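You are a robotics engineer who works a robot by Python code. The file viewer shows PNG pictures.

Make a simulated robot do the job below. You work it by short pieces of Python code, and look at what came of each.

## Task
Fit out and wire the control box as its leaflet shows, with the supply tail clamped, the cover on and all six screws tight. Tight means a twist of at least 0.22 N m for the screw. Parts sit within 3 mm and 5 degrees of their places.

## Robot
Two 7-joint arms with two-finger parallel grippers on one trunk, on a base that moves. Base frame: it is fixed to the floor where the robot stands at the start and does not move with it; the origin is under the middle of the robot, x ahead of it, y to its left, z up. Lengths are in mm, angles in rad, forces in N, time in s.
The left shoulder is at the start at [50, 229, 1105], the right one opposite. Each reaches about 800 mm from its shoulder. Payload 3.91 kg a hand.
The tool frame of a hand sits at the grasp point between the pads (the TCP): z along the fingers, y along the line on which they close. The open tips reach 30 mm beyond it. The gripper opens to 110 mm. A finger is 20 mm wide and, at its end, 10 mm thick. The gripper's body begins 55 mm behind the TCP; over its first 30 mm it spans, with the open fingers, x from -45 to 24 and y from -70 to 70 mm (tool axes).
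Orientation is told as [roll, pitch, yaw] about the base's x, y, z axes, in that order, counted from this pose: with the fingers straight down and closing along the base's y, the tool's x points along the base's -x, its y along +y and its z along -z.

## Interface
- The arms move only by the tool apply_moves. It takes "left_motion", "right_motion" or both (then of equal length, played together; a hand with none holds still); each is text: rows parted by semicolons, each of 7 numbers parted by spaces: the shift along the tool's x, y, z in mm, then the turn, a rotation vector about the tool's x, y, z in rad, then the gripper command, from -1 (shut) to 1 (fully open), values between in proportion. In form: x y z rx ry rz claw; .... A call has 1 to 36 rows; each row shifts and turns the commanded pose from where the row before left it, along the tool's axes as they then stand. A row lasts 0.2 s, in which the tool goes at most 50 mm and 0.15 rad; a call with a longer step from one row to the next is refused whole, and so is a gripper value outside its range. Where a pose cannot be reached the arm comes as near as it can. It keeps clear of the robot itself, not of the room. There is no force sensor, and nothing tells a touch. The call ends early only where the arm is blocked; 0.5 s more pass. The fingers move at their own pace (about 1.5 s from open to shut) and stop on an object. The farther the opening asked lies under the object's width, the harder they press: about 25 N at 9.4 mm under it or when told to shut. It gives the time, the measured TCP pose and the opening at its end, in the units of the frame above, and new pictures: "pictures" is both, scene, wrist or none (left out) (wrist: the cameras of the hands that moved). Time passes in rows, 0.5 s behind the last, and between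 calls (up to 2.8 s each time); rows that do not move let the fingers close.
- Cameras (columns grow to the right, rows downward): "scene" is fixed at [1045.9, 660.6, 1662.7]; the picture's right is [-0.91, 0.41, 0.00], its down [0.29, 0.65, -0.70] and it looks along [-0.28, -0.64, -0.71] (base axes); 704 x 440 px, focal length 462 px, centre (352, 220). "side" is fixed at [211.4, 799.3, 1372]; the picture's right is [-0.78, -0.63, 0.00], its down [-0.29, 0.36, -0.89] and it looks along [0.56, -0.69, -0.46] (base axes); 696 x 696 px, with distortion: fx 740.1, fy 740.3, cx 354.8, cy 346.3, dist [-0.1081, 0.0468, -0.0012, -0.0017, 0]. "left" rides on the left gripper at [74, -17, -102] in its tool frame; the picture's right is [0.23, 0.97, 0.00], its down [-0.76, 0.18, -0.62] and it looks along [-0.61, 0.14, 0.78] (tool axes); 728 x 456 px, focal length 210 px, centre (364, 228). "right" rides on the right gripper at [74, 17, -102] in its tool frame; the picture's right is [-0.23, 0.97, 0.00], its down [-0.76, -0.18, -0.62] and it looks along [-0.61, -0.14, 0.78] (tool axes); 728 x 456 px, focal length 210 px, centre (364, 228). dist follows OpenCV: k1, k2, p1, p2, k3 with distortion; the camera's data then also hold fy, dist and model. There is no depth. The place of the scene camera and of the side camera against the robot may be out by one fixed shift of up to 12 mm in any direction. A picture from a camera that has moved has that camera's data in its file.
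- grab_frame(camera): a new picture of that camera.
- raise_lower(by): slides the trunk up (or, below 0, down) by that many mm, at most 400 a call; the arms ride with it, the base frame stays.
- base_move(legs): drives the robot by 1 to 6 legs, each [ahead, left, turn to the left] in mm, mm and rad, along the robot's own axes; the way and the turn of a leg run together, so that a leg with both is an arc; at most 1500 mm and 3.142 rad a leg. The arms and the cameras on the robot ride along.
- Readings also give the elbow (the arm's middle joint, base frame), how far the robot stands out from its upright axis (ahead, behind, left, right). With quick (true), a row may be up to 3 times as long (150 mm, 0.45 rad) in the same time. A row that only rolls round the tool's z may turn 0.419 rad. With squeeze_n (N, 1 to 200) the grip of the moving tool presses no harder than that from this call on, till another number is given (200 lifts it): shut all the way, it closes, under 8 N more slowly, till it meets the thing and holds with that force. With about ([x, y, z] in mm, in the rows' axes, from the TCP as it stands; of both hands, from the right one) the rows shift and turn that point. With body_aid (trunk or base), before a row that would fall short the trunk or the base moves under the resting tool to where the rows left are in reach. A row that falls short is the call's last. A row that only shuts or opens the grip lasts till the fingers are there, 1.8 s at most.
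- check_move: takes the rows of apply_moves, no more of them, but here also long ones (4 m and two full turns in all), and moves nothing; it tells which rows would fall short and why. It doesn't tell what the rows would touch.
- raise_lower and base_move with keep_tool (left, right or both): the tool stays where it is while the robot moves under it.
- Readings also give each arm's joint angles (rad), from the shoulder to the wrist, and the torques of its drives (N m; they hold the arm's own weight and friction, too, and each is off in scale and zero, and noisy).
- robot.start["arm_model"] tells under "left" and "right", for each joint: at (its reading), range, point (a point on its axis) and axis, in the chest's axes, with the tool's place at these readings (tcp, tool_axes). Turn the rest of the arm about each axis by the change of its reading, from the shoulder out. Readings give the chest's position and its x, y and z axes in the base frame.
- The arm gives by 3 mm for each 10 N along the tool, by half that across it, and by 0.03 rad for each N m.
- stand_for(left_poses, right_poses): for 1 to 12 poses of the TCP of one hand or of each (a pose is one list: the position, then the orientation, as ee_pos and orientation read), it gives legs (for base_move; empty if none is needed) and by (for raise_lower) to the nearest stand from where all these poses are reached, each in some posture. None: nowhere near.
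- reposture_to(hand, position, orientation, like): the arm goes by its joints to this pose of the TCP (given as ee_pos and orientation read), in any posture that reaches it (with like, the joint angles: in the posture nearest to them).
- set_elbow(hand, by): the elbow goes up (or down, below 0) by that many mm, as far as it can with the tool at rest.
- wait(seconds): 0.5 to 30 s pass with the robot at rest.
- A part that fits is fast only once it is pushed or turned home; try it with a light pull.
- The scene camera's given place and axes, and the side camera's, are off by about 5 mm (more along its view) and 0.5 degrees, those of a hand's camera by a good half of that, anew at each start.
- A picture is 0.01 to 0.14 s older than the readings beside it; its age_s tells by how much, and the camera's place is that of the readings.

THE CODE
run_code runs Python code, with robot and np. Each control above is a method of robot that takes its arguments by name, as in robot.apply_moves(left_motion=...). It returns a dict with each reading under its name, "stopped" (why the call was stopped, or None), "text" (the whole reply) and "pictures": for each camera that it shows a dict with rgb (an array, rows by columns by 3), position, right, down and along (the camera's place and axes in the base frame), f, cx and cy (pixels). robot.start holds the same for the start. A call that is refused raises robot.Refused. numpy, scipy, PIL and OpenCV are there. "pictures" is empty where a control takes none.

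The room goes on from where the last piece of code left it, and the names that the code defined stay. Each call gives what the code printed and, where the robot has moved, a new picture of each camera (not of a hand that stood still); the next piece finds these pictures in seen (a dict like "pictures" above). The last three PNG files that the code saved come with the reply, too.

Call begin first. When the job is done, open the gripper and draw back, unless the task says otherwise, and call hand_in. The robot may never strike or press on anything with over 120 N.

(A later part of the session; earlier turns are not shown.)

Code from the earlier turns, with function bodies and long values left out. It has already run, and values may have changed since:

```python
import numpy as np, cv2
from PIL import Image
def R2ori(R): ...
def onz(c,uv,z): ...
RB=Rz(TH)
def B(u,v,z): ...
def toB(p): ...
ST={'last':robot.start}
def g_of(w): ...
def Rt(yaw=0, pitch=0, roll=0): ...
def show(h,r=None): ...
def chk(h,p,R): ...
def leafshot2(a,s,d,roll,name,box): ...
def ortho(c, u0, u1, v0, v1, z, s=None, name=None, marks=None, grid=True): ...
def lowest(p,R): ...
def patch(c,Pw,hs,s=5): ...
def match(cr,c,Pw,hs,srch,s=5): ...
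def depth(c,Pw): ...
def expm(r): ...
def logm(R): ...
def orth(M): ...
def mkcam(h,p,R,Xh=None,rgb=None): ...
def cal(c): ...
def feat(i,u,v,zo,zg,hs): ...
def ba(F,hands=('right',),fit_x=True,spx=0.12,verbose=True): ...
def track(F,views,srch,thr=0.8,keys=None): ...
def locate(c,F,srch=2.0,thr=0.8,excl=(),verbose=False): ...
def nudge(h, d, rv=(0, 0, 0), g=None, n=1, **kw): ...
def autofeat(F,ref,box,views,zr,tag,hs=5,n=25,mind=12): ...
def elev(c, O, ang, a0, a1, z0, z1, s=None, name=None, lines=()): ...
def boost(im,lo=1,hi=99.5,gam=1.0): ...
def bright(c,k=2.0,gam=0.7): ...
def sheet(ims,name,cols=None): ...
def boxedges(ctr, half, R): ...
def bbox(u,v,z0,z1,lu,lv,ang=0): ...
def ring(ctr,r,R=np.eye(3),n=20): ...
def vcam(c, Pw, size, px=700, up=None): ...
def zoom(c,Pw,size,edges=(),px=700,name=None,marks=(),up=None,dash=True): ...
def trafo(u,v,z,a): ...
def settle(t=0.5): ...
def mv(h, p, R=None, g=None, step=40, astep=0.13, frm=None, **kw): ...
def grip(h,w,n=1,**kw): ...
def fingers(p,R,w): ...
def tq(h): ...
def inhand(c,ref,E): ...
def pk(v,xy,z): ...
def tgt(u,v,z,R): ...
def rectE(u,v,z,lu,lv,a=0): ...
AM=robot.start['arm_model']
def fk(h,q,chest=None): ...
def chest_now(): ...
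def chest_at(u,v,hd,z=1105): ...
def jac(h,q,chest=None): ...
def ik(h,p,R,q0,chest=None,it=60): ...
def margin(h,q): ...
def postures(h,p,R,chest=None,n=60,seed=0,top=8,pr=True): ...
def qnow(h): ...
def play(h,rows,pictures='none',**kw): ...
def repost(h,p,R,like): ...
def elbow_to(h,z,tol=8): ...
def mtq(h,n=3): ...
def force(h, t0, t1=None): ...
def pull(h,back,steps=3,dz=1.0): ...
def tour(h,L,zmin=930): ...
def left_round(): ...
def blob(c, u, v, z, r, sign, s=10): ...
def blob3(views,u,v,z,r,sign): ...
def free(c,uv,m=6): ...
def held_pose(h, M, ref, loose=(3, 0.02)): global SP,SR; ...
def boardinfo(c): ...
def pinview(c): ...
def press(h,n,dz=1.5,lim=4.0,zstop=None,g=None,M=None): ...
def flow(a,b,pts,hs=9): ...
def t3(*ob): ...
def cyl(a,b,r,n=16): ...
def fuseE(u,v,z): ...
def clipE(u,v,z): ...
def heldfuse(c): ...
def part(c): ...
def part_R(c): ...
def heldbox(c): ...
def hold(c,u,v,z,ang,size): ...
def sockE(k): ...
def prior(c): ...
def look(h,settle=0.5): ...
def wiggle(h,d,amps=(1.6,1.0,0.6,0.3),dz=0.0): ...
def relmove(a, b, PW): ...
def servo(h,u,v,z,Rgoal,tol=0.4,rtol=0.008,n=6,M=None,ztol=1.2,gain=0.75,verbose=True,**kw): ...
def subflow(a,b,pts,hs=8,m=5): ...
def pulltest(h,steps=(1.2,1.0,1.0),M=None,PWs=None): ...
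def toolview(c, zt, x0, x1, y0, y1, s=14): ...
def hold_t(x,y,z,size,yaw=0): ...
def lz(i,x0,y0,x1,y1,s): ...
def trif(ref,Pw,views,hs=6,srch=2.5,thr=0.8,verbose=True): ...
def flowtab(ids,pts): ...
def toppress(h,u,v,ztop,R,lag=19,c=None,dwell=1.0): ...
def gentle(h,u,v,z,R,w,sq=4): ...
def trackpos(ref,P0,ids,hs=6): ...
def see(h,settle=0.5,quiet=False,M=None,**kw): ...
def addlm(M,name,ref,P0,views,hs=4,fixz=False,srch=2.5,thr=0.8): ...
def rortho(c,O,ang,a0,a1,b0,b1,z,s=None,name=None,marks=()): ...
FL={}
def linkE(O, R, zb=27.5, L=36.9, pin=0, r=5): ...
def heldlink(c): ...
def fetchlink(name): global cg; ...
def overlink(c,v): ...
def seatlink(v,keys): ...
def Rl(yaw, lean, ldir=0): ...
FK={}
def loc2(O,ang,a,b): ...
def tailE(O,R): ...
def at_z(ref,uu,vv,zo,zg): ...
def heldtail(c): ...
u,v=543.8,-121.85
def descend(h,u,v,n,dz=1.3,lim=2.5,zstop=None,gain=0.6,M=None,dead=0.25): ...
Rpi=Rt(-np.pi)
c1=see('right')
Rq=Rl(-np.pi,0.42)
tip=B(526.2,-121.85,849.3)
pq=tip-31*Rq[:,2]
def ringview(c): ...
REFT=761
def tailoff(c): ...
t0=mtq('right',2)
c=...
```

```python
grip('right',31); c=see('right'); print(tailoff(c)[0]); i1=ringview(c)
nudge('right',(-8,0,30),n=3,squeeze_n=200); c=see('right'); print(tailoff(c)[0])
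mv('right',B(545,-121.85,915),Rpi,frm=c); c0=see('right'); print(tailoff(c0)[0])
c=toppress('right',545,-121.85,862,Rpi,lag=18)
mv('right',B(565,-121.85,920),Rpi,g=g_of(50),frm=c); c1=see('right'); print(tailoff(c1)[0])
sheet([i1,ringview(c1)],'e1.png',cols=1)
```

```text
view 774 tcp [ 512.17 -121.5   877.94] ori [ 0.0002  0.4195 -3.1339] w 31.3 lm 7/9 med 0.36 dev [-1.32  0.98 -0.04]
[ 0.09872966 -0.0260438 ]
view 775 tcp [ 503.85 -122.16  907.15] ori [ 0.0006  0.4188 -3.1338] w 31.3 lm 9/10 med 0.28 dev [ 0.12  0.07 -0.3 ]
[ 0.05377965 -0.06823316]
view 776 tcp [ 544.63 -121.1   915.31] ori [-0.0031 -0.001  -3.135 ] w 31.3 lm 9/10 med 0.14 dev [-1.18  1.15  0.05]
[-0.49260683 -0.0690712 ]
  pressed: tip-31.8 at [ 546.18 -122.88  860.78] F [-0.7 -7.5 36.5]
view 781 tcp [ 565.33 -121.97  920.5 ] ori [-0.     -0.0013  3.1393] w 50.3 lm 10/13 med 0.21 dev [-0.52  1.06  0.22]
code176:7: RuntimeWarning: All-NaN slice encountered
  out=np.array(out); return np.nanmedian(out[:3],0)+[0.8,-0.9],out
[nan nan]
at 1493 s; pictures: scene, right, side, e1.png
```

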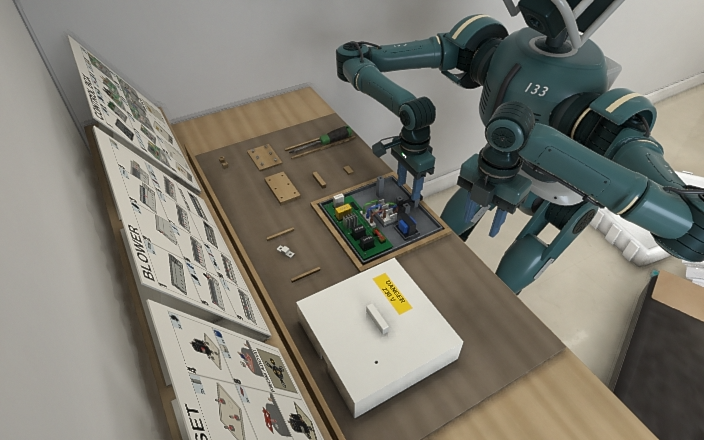

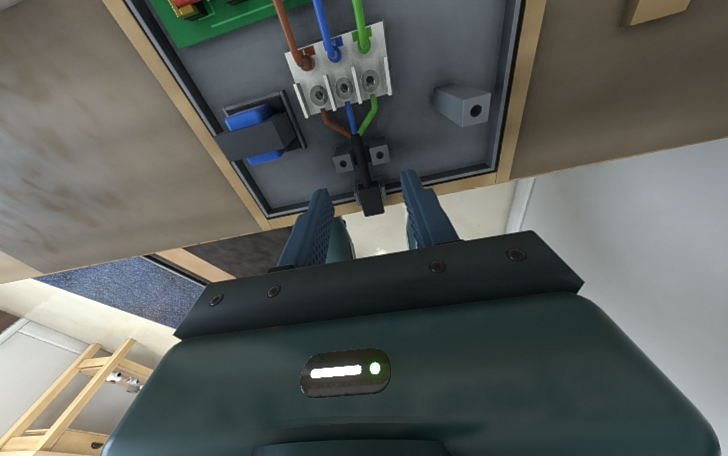

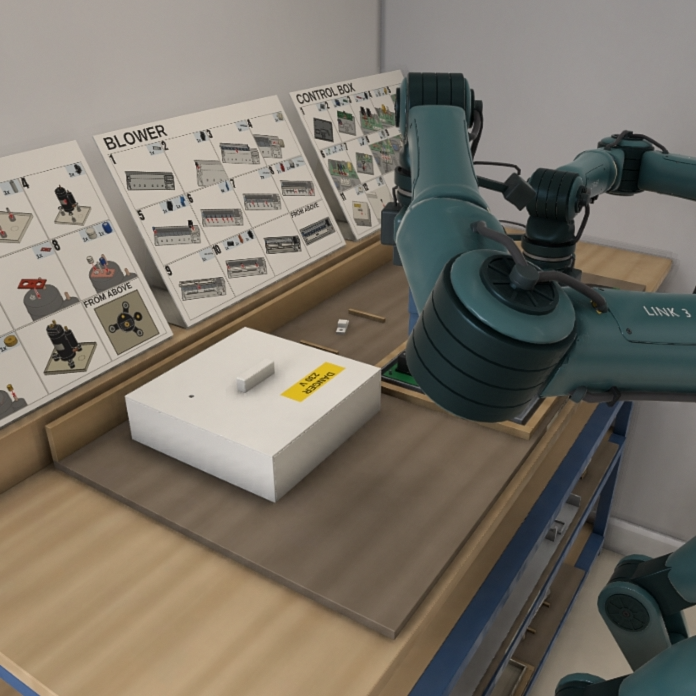

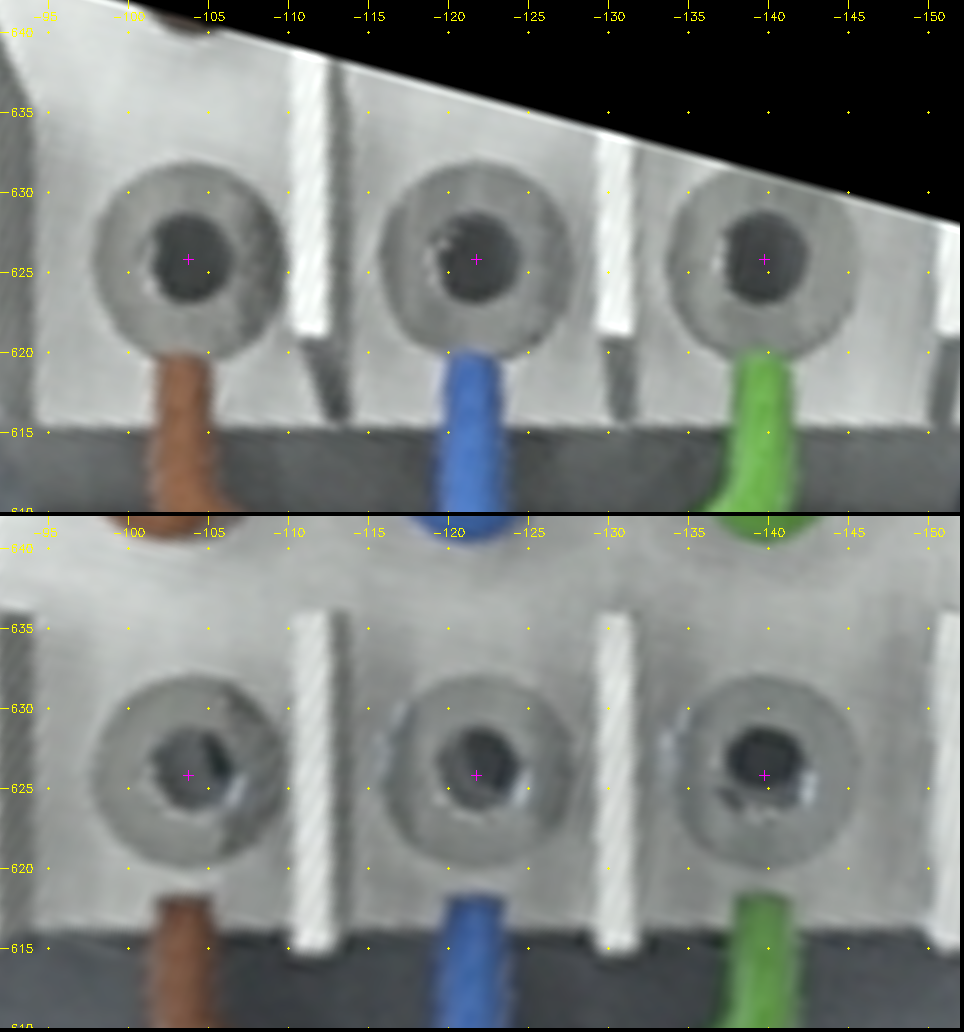

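```python
print(np.round(AM['right']['range'],2), np.round(AM['left']['range'],2))
mv('right',B(620,-200,975),Rt(-2.0),frm=c1); mv('right',B(740,-440,950),Rt(-1.0))
SV=[]
for p_,R_ in [((805,-490,895),Rt(0)),((800,-515,895),Rt(-np.pi/2)),((765,-490,895),Rt(-np.pi)),((700,-490,905),Rt(-np.pi/2)),((600,-500,915),Rt(-np.pi/2)),((600,-470,915),Rt(0)),((540,-470,915),Rt(-np.pi))]:
    t=chk('right',B(*p_),R_)['text']; print(t[:100])
    if 'every row' in t:
        mv('right',B(*p_),R_); SV.append(see('right',M={}))
sheet([zoom(x,B(805,-490,840),110,px=640) for x in SV[:3]],'e1.png',cols=3)
sheet([zoom(bright(x,1.5),B(uu,-470,845),sz,px=640) for x,uu,sz in zip(SV[2:],(730,700,590,570,570),(60,120,150,150,150))],'e2.png',cols=3)
```

```text
[[-1.15  2.97]
 [-0.4   2.57]
 [-2.57  2.57]
 [ 0.03  2.51]
 [-2.86  2.86]
 [-2.01  2.01]
 [-3.    3.  ]] [[-1.15  2.97]
 [-0.4   2.57]
 [-2.57  2.57]
 [ 0.03  2.51]
 [-2.86  2.86]
 [-2.01  2.01]
 [-3.    3.  ]]
every row is in reach
view 782 tcp [ 805.87 -488.78  893.38] ori [-0.0022  0.0052 -0.0004] w 50.3 
every row is in reach
view 783 tcp [ 798.59 -517.31  896.14] ori [ 0.0036  0.0034 -1.5719] w 50.3 
every row is in reach
view 784 tcp [ 763.17 -489.5   893.28] ori [ 0.0057  0.002  -3.1399] w 50.3 
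every row is in reach
view 785 tcp [ 699.48 -491.16  905.68] ori [ 0.0001  0.0004 -1.5704] w 50.3 
every row is in reach
view 786 tcp [ 598.68 -501.41  915.36] ori [-0.0021  0.0042 -1.5714] w 50.3 
every row is in reach
view 787 tcp [ 601.06 -471.25  913.91] ori [-0.0032 -0.0021  0.0003] w 50.3 
every row is in reach
view 788 tcp [ 539.18 -471.13  916.55] ori [-0.0046 -0.0017  3.1405] w 50.3
at 1525 s; pictures: scene, right, side, e1.png, e2.png
```

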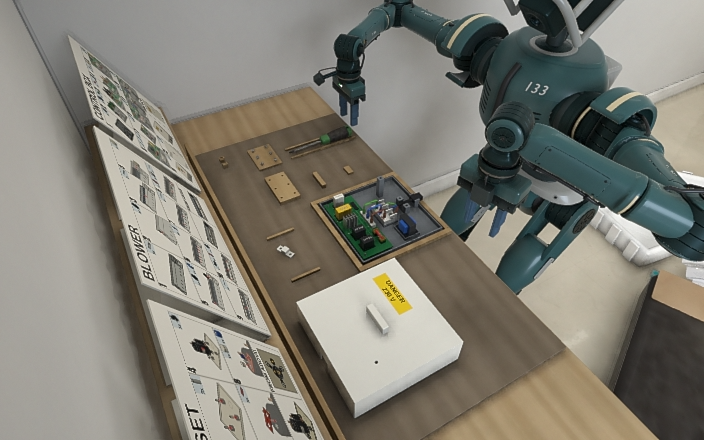

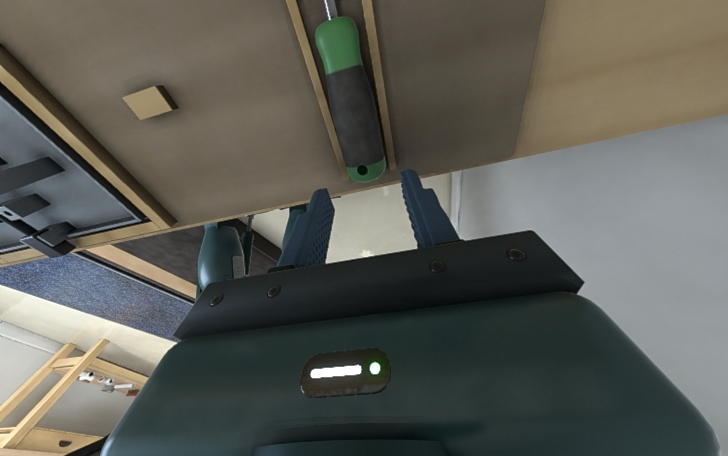

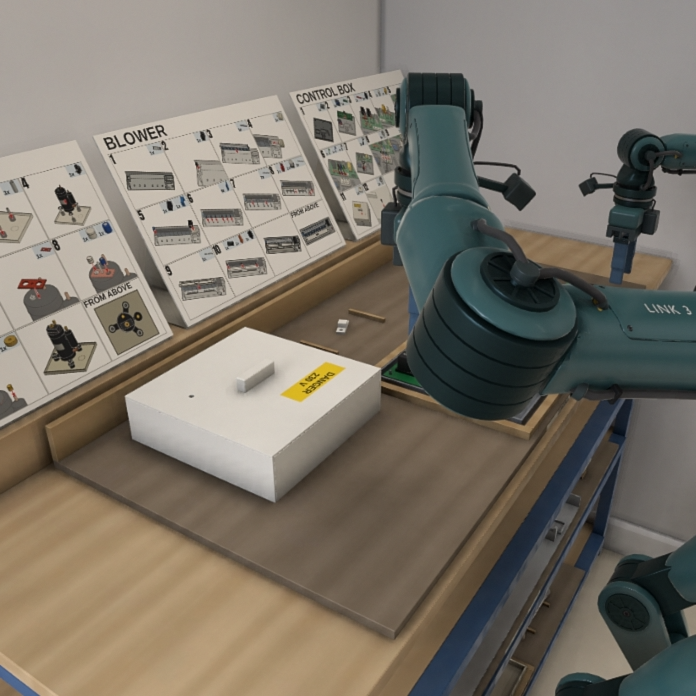

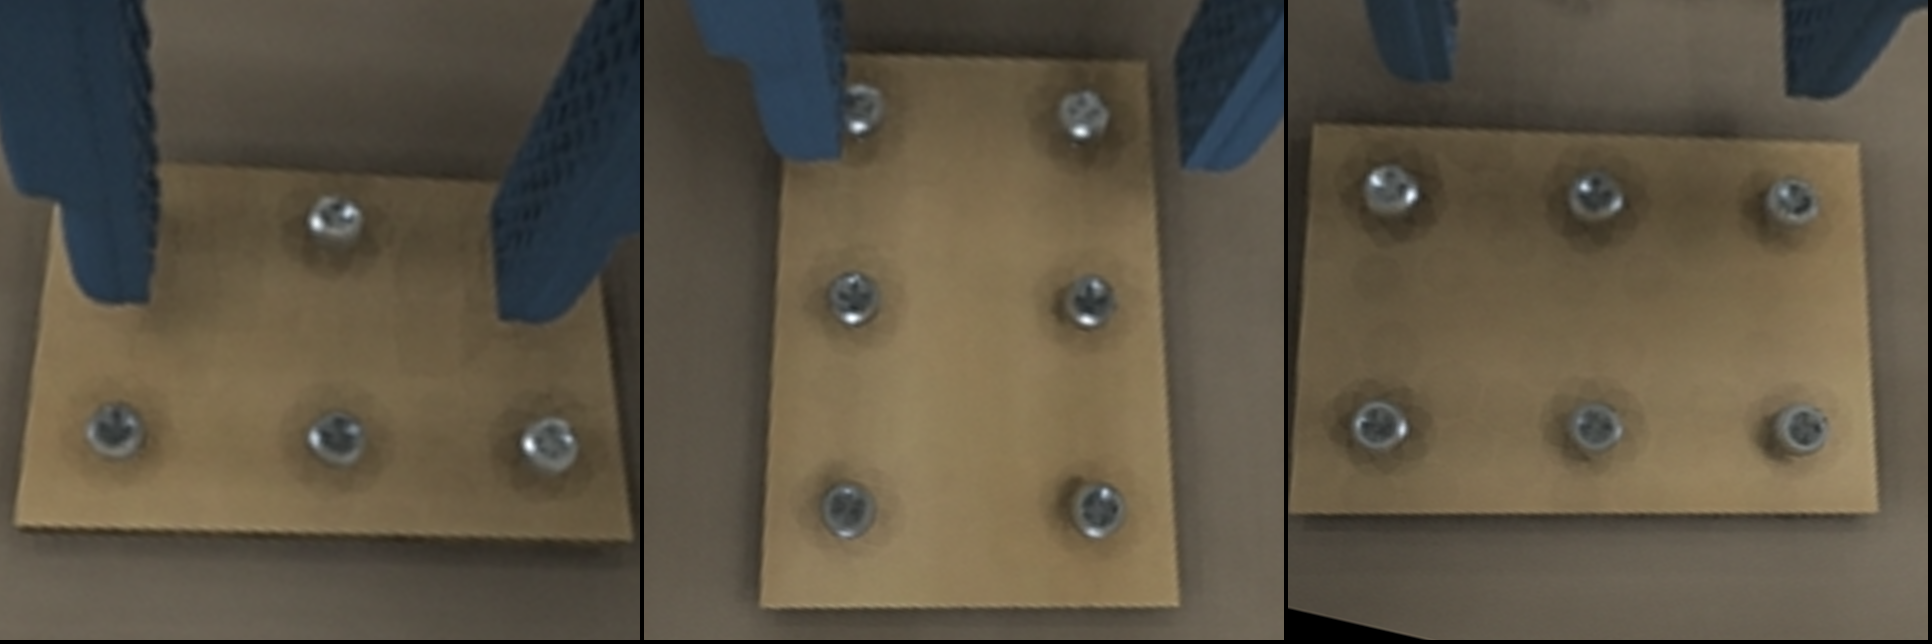

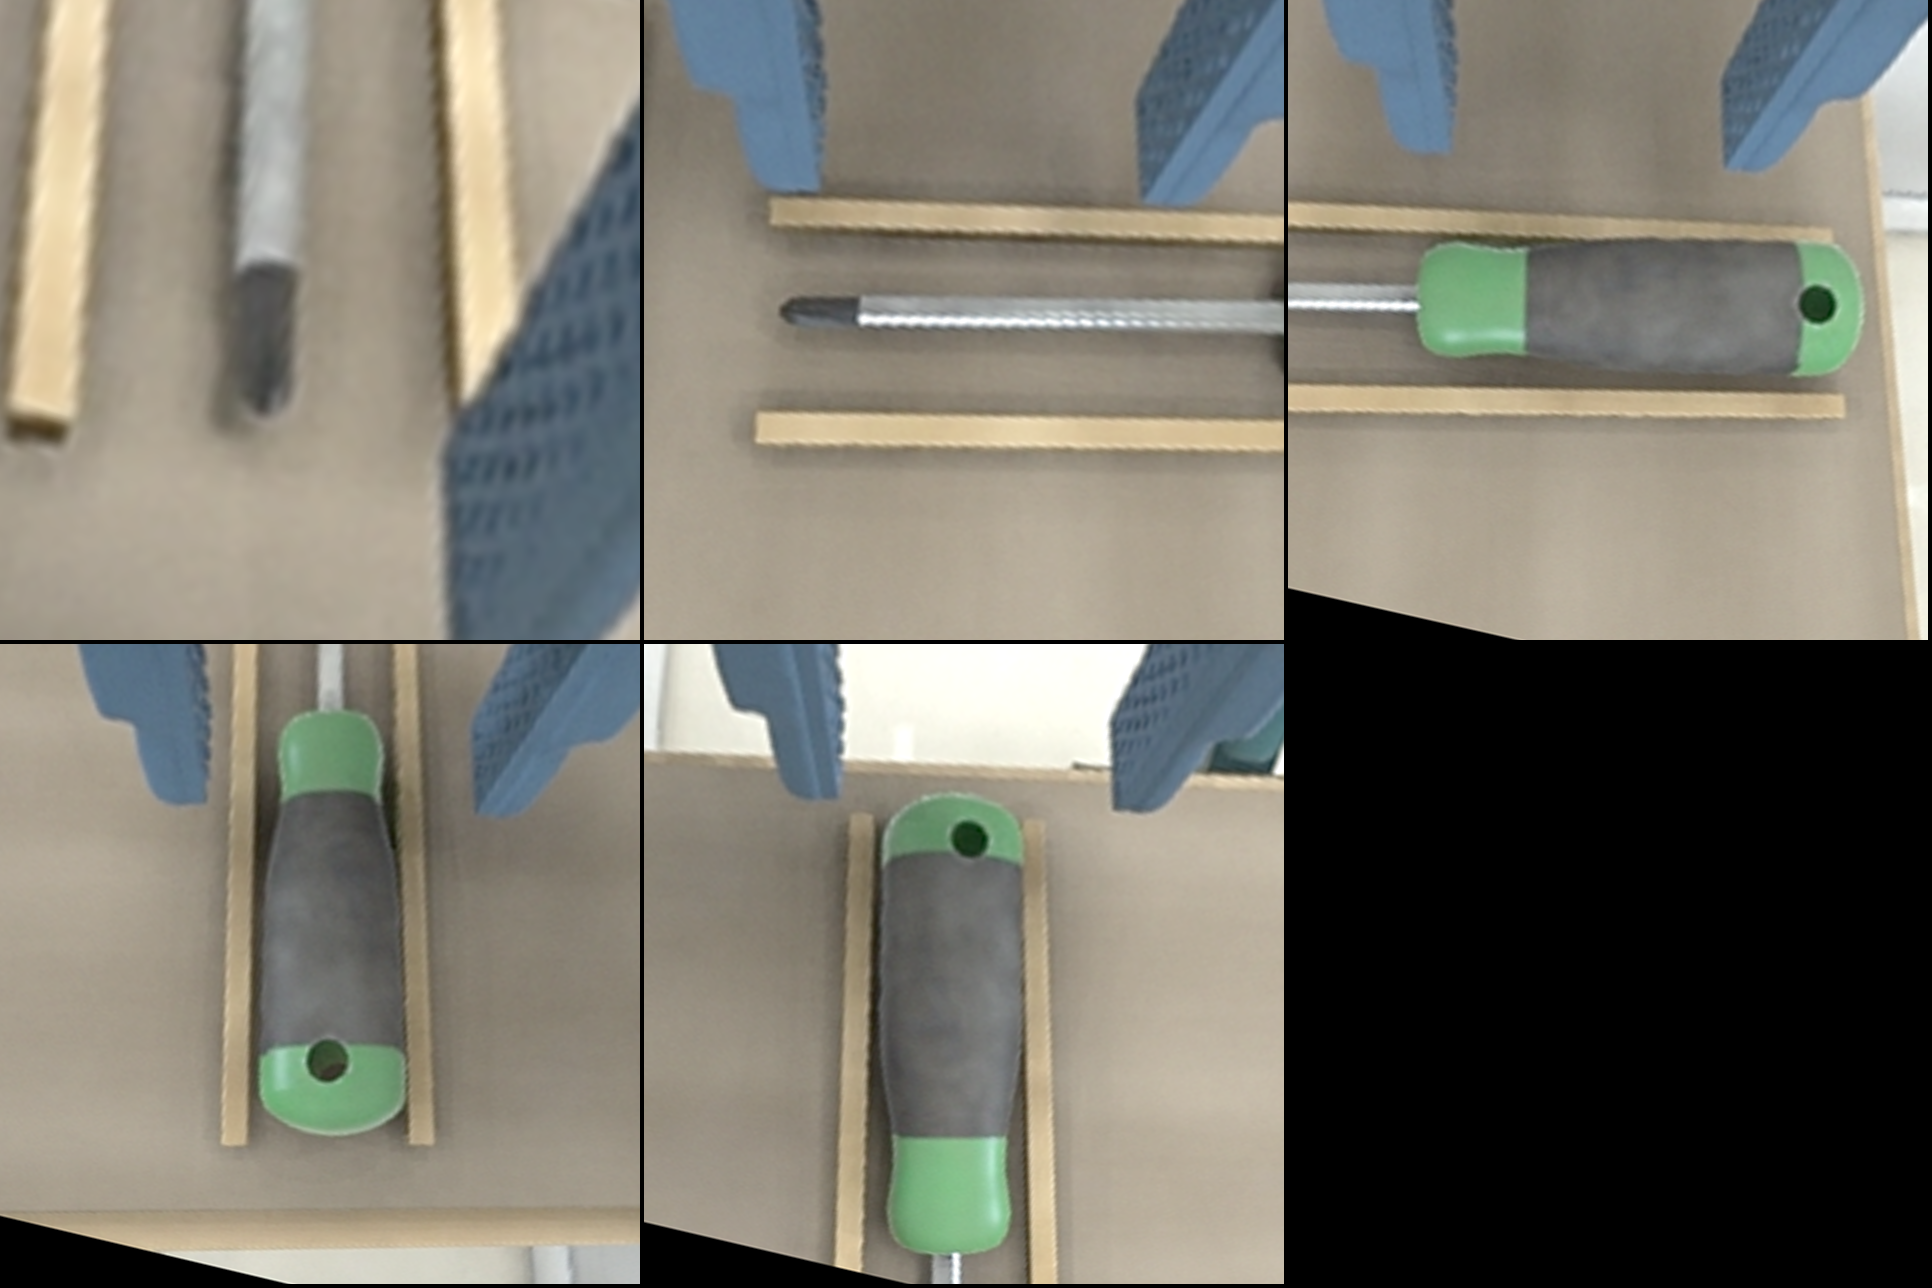

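```python
sheet([ortho(x,765,845,-545,-435,837,s=6) for x in SV[:3]],'e1.png',cols=3)
sheet([ortho(bright(SV[3],1.4),620,750,-500,-440,837,s=7),ortho(bright(SV[2],1.4),620,750,-500,-440,837,s=7),ortho(bright(SV[4],1.4),515,645,-500,-440,845,s=7),ortho(bright(SV[5],1.4),515,645,-500,-440,845,s=7)],'e2.png',cols=4)
```

```text
at 1525 s; pictures: e1.png, e2.png
```

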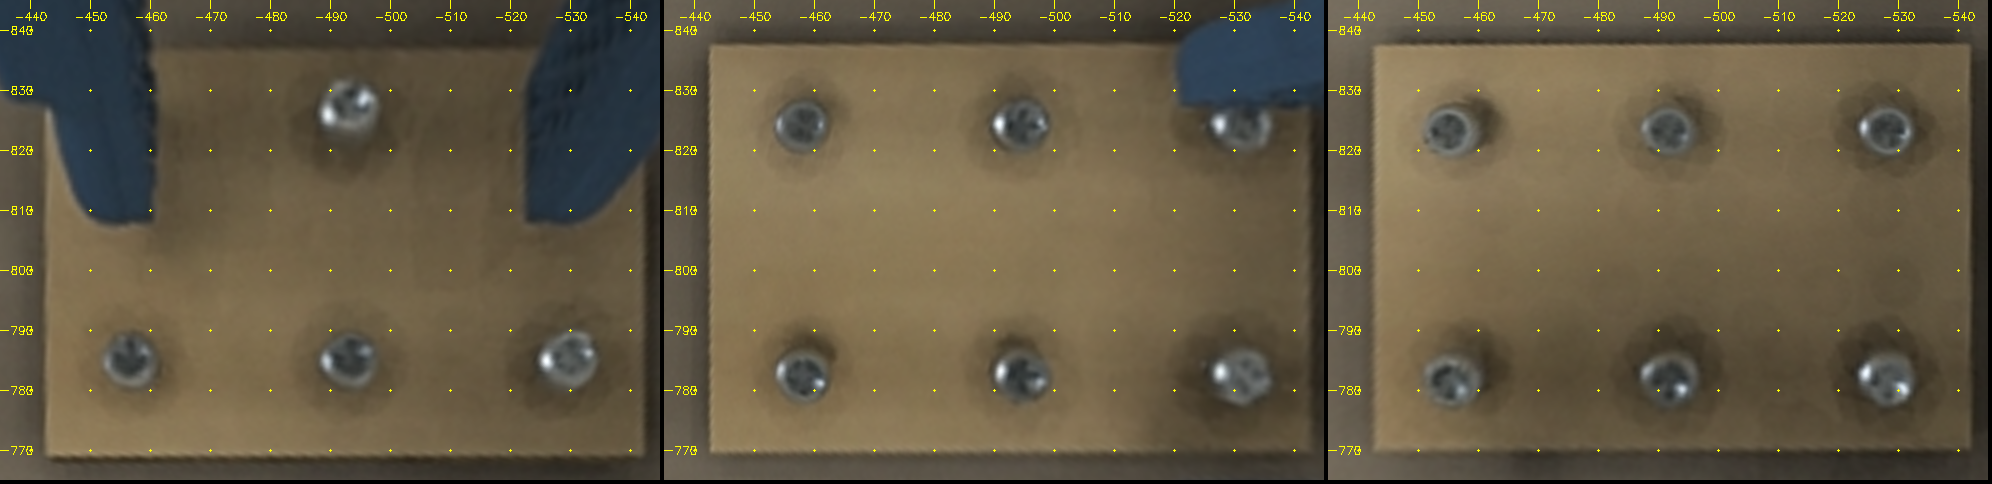

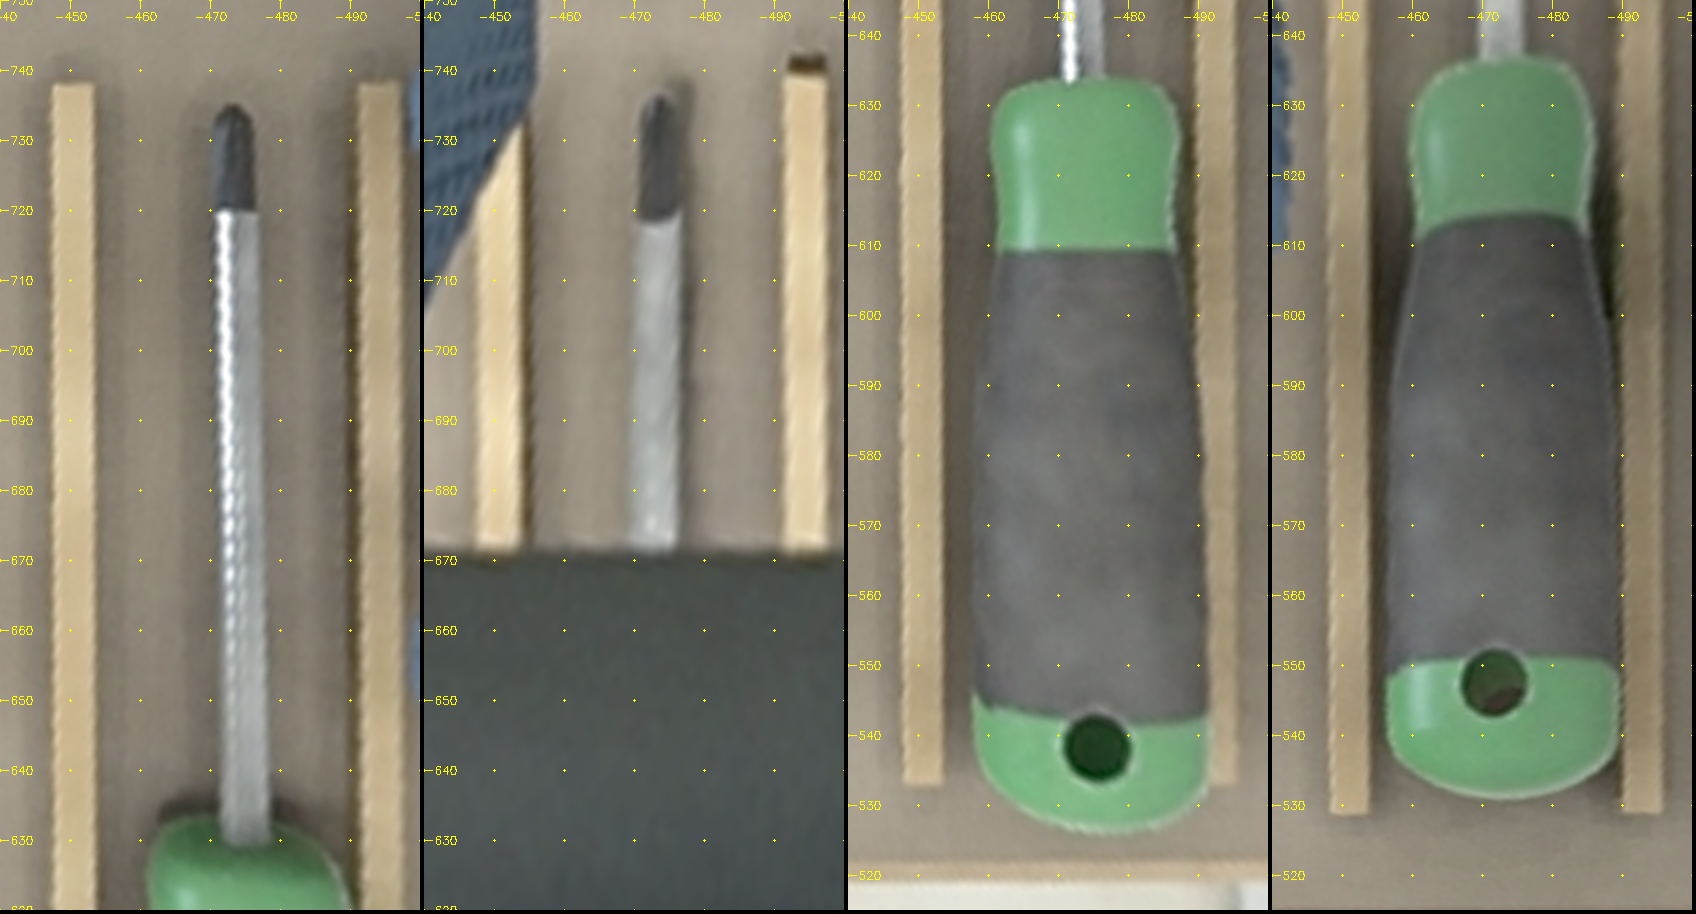

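```python
ids=[x['id'] for x in SV]+[715,716,717,597]
FS={}
for k,(ref,uu,vv,zo,zg,hs) in dict(pc1=(784,837.6,-442.5,837,837,4),pc2=(784,837.6,-542,837,837,4),pc3=(784,770,-442.5,837,837,4),pc4=(784,770,-542,837,837,4),
      re1=(785,738,-450.5,837,837,5),re2=(785,738,-494.3,837,837,5),rn1=(787,529,-451,845,837,5),rn2=(787,529,-493,845,837,5),
      tipb=(785,720,-473.7,837,837,3.5),hole=(786,538.3,-475.5,845,866,6)).items():
    FS[k]=feat(ref,uu,vv,zo,zg,hs)
for k in ('c1','c2','c3'): FS[k]=dict(FL[k]); FS[k]['obs']=dict(FL[k]['obs'])
for k in ('h1','h2','h4','h5'): FS[k]=dict(FK[k]); FS[k]['obs']=dict(FK[k]['obs'])
track(FS,ids,4.5,0.7); print(ba(FS,fit_x=False))
track(FS,ids,2,0.75); print(ba(FS,fit_x=False))
for k,f in FS.items(): print(k,toB(f['P']).round(2),list(f['obs']))
sheet([ortho(cal(i),772,835,-540,-445,845,s=6.8) for i in (782,783,784,715,716,717)],'e1.png',cols=3)
```

```text
n 77 median px 0.04 90% 0.123 pose dev [0.5  0.55 0.5  0.36 0.2  0.3 ]
right t [  72.67   15.88 -102.5 ] rot mrad [-1.4  -4.21  1.24] sd [0. 0. 0. 0. 0. 0.]
left t [  72.32  -15.49 -102.5 ] rot mrad [-3.29 -2.22 -0.01] sd [0. 0. 0. 0. 0. 0.]
[('hole', 788, 1.17)]
n 77 median px 0.037 90% 0.113 pose dev [0.49 0.54 0.49 0.35 0.2  0.31]
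right t [  72.67   15.88 -102.5 ] rot mrad [-1.4  -4.21  1.24] sd [0. 0. 0. 0. 0. 0.]
left t [  72.32  -15.49 -102.5 ] rot mrad [-3.29 -2.22 -0.01] sd [0. 0. 0. 0. 0. 0.]
[]
pc1 [ 837.56 -442.44  836.49] [784, 783, 785, 716, 717, 597]
pc2 [ 837.55 -542.45  836.78] [784, 785, 715, 717]
pc3 [ 769.63 -442.47  836.56] [784, 782, 783, 785, 786, 716]
pc4 [ 769.52 -542.43  836.53] [784, 782, 786, 715, 717]
re1 [ 738.37 -450.77  836.39] [785, 782, 783, 786, 716]
re2 [ 738.21 -494.75  836.48] [785, 782, 783, 784, 786, 716]
rn1 [ 529.08 -451.03  836.15] [787, 786]
rn2 [ 529.04 -494.77  837.  ] [787]
tipb [ 720.2  -473.42  838.52] [785, 782]
hole [ 545.73 -470.27  861.59] [786, 787, 788]
c1 [ 840.99 -287.7   842.66] [596, 595, 717, 597]
c2 [ 785.06 -287.69  842.89] [596, 594, 595, 597]
c3 [ 841.25 -397.8   842.55] [596, 782, 784, 715, 597]
h1 [ 831.18 -382.98  842.57] [715, 710, 712, 713, 782, 784, 717]
h2 [ 830.98 -342.66  842.53] [714, 710, 712, 713, 782, 784, 715, 716]
h4 [ 794.42 -382.99  842.6 ] [715, 712, 713, 782, 784, 717]
h5 [ 794.05 -343.22  842.55] [712, 713, 782, 784]
at 1525 s; pictures: e1.png
```

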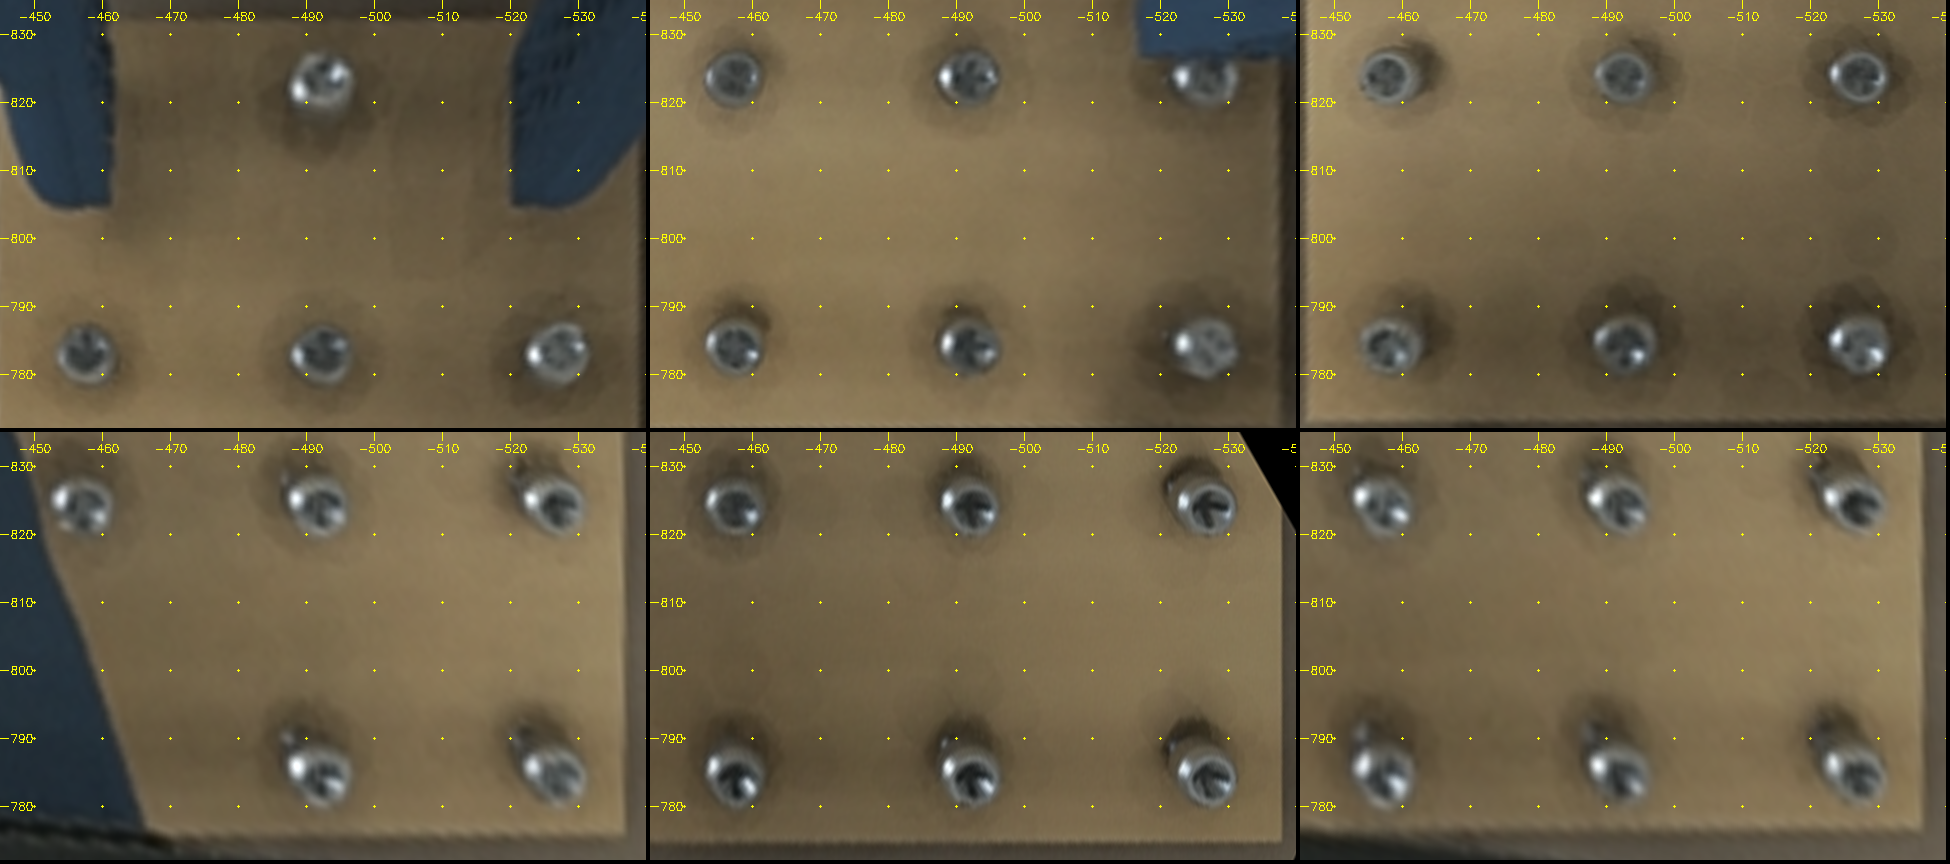

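```python
def Rzx(z,x):
    z=RB@np.array(z,float); z/=np.linalg.norm(z); x=RB@np.array(x,float); x=x-z*(x@z); x/=np.linalg.norm(x); return np.c_[x,np.cross(z,x),z]
def near(h,p,R,q0=None,chest=None):
    q=ik(h,p,R,qnow(h) if q0 is None else q0,chest)
    if q is None: print('  none'); return
    print('  q',q.round(2),'margin',margin(h,q).min().round(2),'elbow',toB(fk(h,q,chest)[2][3]).round(0),'wrist',toB(fk(h,q,chest)[2][5]).round(0)); return q
print(chest_now()[0], ST['last'].keys())
for az in (1.57,1.2,0.9):
    print('right az',az); near('right',B(620,20,1000),Rzx((np.cos(az),np.sin(az),0),(0,0,1)),[1.5,0.4,-1.4,1.8,-1.7,1.5,0])
for yaw in (0,1.57,3.14):
    print('left',yaw); near('left',B(620,20,1063),Rt(yaw),[1.6,0.5,-1.5,1.7,-1.4,1.7,-1.8+yaw])
for z in (1010,1060):
  for yaw in (-0.7,1.57,4.1):
    print('left drive',z,yaw); near('left',B(625,-122,z),Rt(yaw),[1.6,0.5,-1.5,1.7,-1.4,1.7,-1.8+yaw])
```

```text
[ 217.3  -66.2 1104. ] dict_keys(['stopped', 'text', 't', 'left_ee_pos', 'left_orientation', 'left_gripper_width', 'left_joint angles', 'left_joint torques', 'left_elbow', 'right_ee_pos', 'right_orientation', 'right_gripper_width', 'right_joint angles', 'right_joint torques', 'right_elbow', 'trunk travel left (down, up)', 'robot x, y, heading', 'stands out', 'chest position', 'chest axes', 'pictures'])
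right az 1.57
  q [ 0.83  0.41 -1.01  1.83 -1.22  0.54 -0.9 ] margin 0.68 elbow [ 482. -424.  915.] wrist [ 620. -170. 1000.]
right az 1.2
  q [ 0.79  0.44 -1.11  2.06 -2.58  0.38  0.38] margin 0.28 elbow [ 471. -432.  907.] wrist [ 551. -157. 1000.]
right az 0.9
  none
left 0
  q [ 1.8   0.57 -1.37  1.81 -1.3   1.83 -1.85] margin 0.17 elbow [ 522.  292. 1170.] wrist [ 620.   20. 1253.]
left 1.57
  q [ 1.8   0.57 -1.37  1.81 -1.3   1.83 -0.28] margin 0.17 elbow [ 522.  292. 1170.] wrist [ 620.   20. 1253.]
left 3.14
  q [ 1.8   0.57 -1.37  1.81 -1.3   1.83  1.29] margin 0.17 elbow [ 522.  292. 1170.] wrist [ 620.   20. 1253.]
left drive 1010 -0.7
  q [ 1.73  0.15 -1.45  1.56 -1.42  1.71 -2.41] margin 0.29 elbow [ 564.  169. 1154.] wrist [ 625. -122. 1200.]
left drive 1010 1.57
  q [ 1.73  0.15 -1.45  1.56 -1.42  1.71 -0.14] margin 0.29 elbow [ 564.  169. 1154.] wrist [ 625. -122. 1200.]
left drive 1010 4.1
  q [ 1.73  0.15 -1.45  1.56 -1.42  1.71  2.39] margin 0.29 elbow [ 564.  169. 1154.] wrist [ 625. -122. 1200.]
left drive 1060 -0.7
  q [ 1.81  0.13 -1.39  1.5  -1.35  1.79 -2.43] margin 0.22 elbow [ 559.  163. 1180.] wrist [ 625. -122. 1250.]
left drive 1060 1.57
  q [ 1.81  0.13 -1.39  1.5  -1.35  1.79 -0.16] margin 0.22 elbow [ 559.  163. 1180.] wrist [ 625. -122. 1250.]
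left drive 1060 4.1
  q [ 1.81  0.13 -1.39  1.5  -1.35  1.79  2.37] margin 0.22 elbow [ 559.  163. 1180.] wrist [ 625. -122. 1250.]
at 1525 s; pictures: none, as the robot has not moved
```

```python
Rd=Rt(0,-0.076); ax=B(648,-472.9,840.8)   # point on the driver's axis
pd=ax-26*Rd[:,2]
def driverE(tip,d):
    # tip point, unit vector d from tip to the handle's end
    a=np.cross(d,[0.3,0.9,0.1]); a/=np.linalg.norm(a); Rr_=np.c_[a,np.cross(d,a),d]; E=[(tip,tip+d*205)]
    for s_,r_ in((16,3),(103,3),(113,13),(127,12),(160,15.5),(191,15.5)): E+=ring(tip+d*s_,r_,Rr_,16)
    return E
dD=Rd[:,0]; tipD=ax-dD*88.3
mv('right',B(600,-470,935),Rt(-1.5),g=g_of(14)); mv('right',pd+[0,0,35],Rd); c=see('right',M=FS)
mv('right',pd+[0,0,12],Rd,frm=c); c=see('right',M=FS)
sheet([zoom(bright(cal(i),1.4),B(uu,-473,845),sz,[driverE(tipD,dD)],px=640) for i,uu,sz in((785,680,150),(786,590,150),(c['id'],610,130))],'e1.png')
Image.fromarray(toolview(c,38,-30,60,-25,25,s=10)).save('e2.png')
```

```text
(no landmarks)
view 789 tcp [ 649.76 -474.52  900.58] ori [-0.0031  0.0743  0.002 ] w 14.2 
   (no landmarks)
view 790 tcp [ 649.71 -472.43  877.03] ori [-0.0035  0.0757  0.0021] w 14.2
at 1533 s; pictures: scene, right, side, e1.png, e2.png
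```

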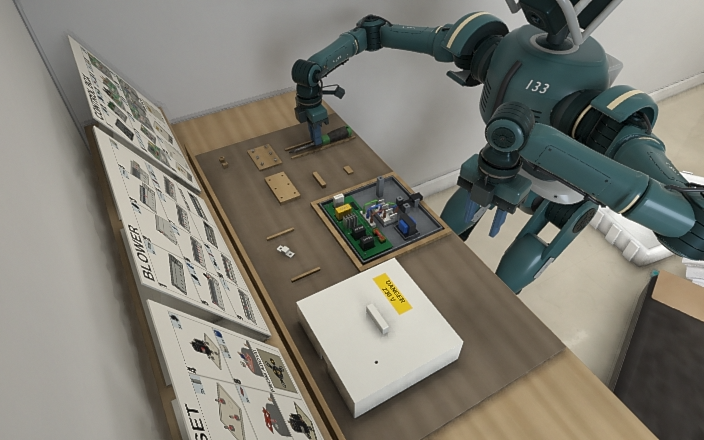

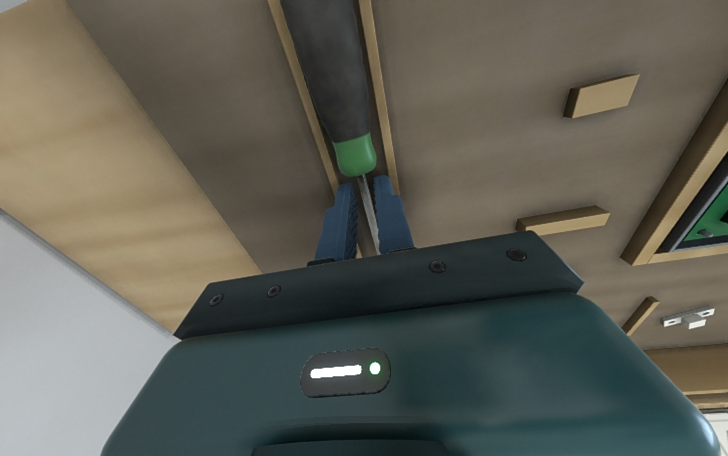

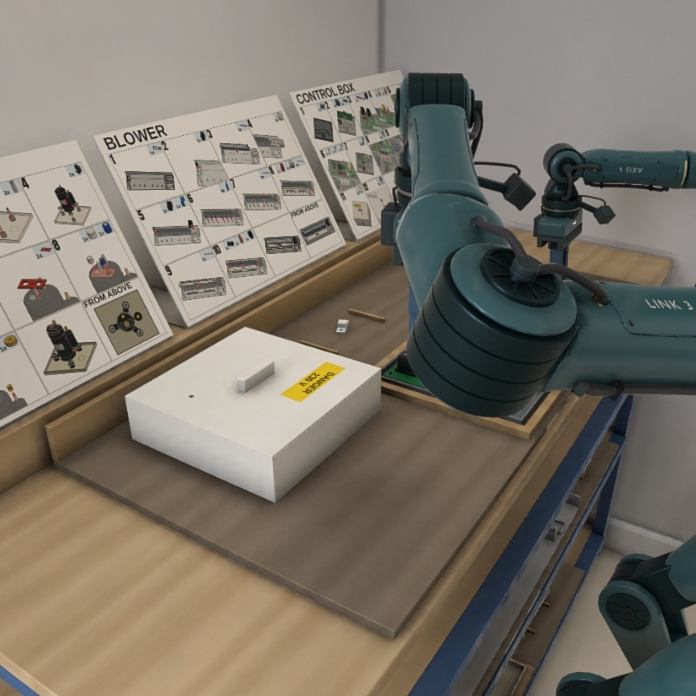

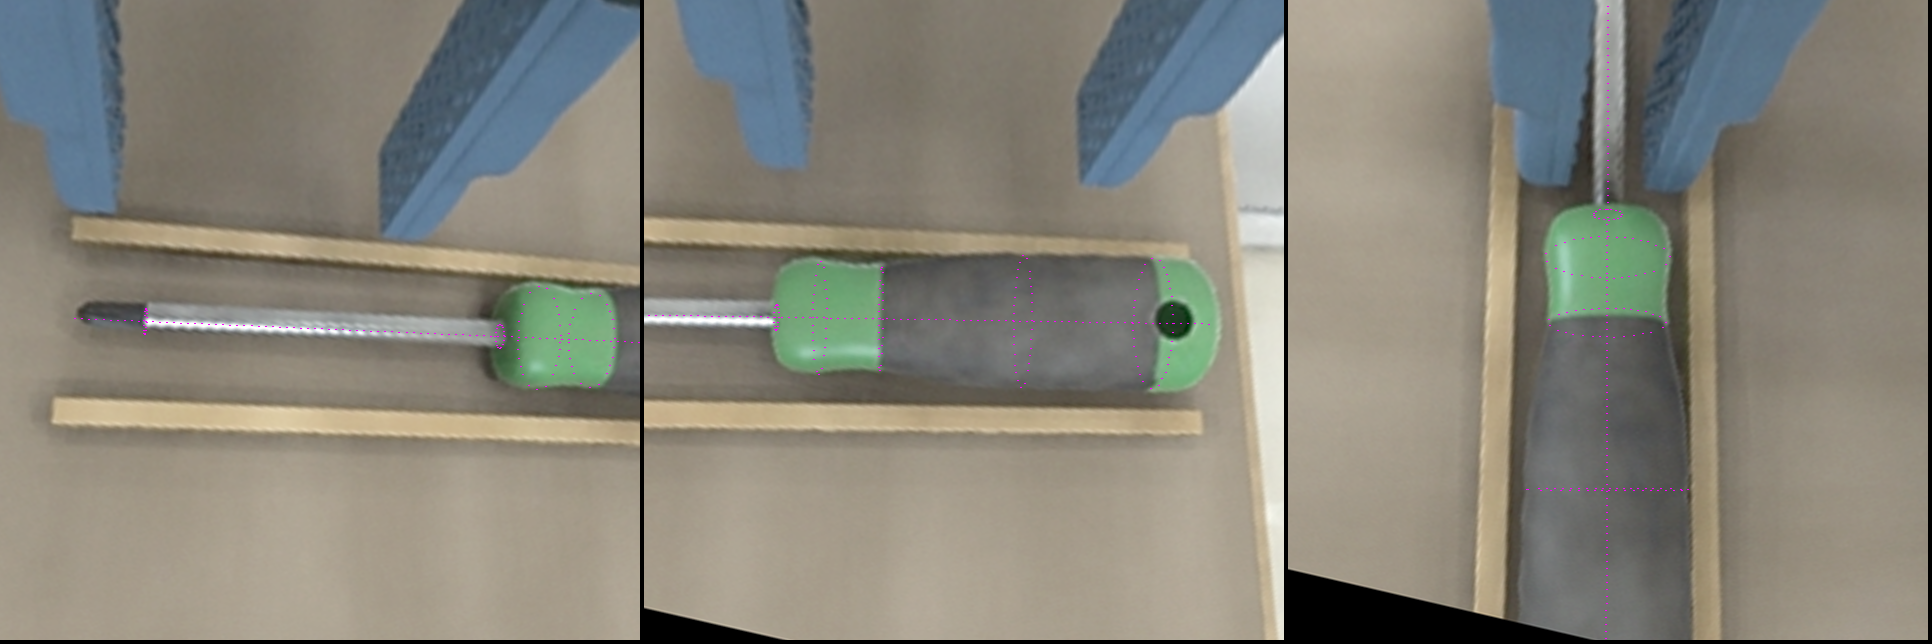

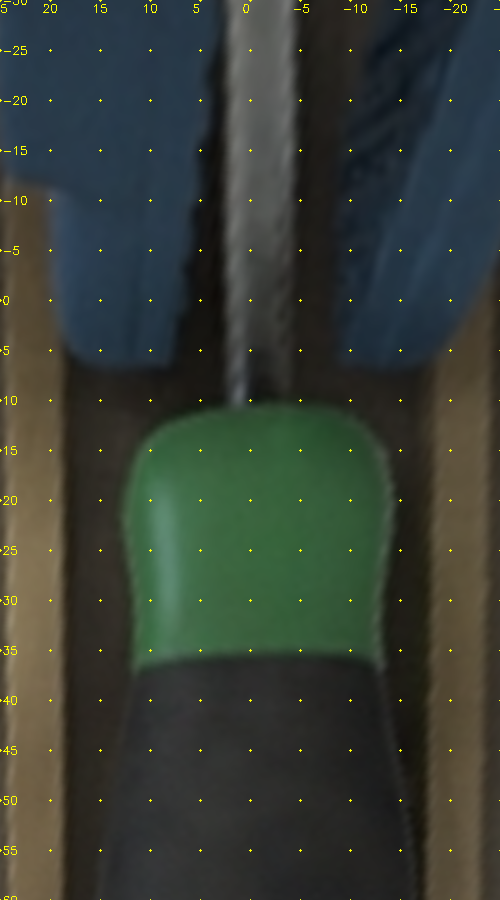

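```python
mv('right',pd+B(0,-0.3,0),Rd,frm=c); c=see('right',M={})
i0=toolview(c,26,-30,60,-25,25,s=8)
print(grip('right',0,squeeze_n=200)); settle(); c=see('right',M={}); cg=c
i1=toolview(c,26,-30,60,-25,25,s=8)
DR=dict(tip=c['R'].T@(tipD-c['tcp']),d=c['R'].T@dD,pick=(c['tcp'].copy(),c['R'].copy())); print(DR)
nudge('right',(0,0,20),n=4); c=see('right',M={})
i2=toolview(c,26,-30,60,-25,25,s=8)
nudge('right',(0,0,70),n=3); c=see('right',M={})
sheet([i0,i1,i2,toolview(c,26,-30,60,-25,25,s=8)],'e1.png')
```

```text
view 791 tcp [ 649.88 -472.98  868.19] ori [ 0.0078  0.077  -0.0035] w 14.2 
5.2
view 792 tcp [ 649.93 -473.04  868.29] ori [ 0.0077  0.077  -0.0034] w 5.2 
{'tip': array([-88.49329809,   0.21445743,  27.47085552]), 'd': array([ 0.99999385, -0.00335736,  0.00101088]), 'pick': (array([ 695.92550319, -402.3142048 ,  868.29310971]), array([[-0.99188843, -0.10087398, -0.07734192],
       [-0.10116496,  0.99486965, -0.00015659],
       [ 0.07696093,  0.00766897, -0.99700462]]))}
view 793 tcp [ 649.71 -473.33  886.96] ori [ 0.007   0.0768 -0.0043] w 5.2 
view 794 tcp [ 649.27 -473.13  958.68] ori [ 0.0083  0.0758 -0.0048] w 5.2
at 1539 s; pictures: scene, right, side, e1.png
```

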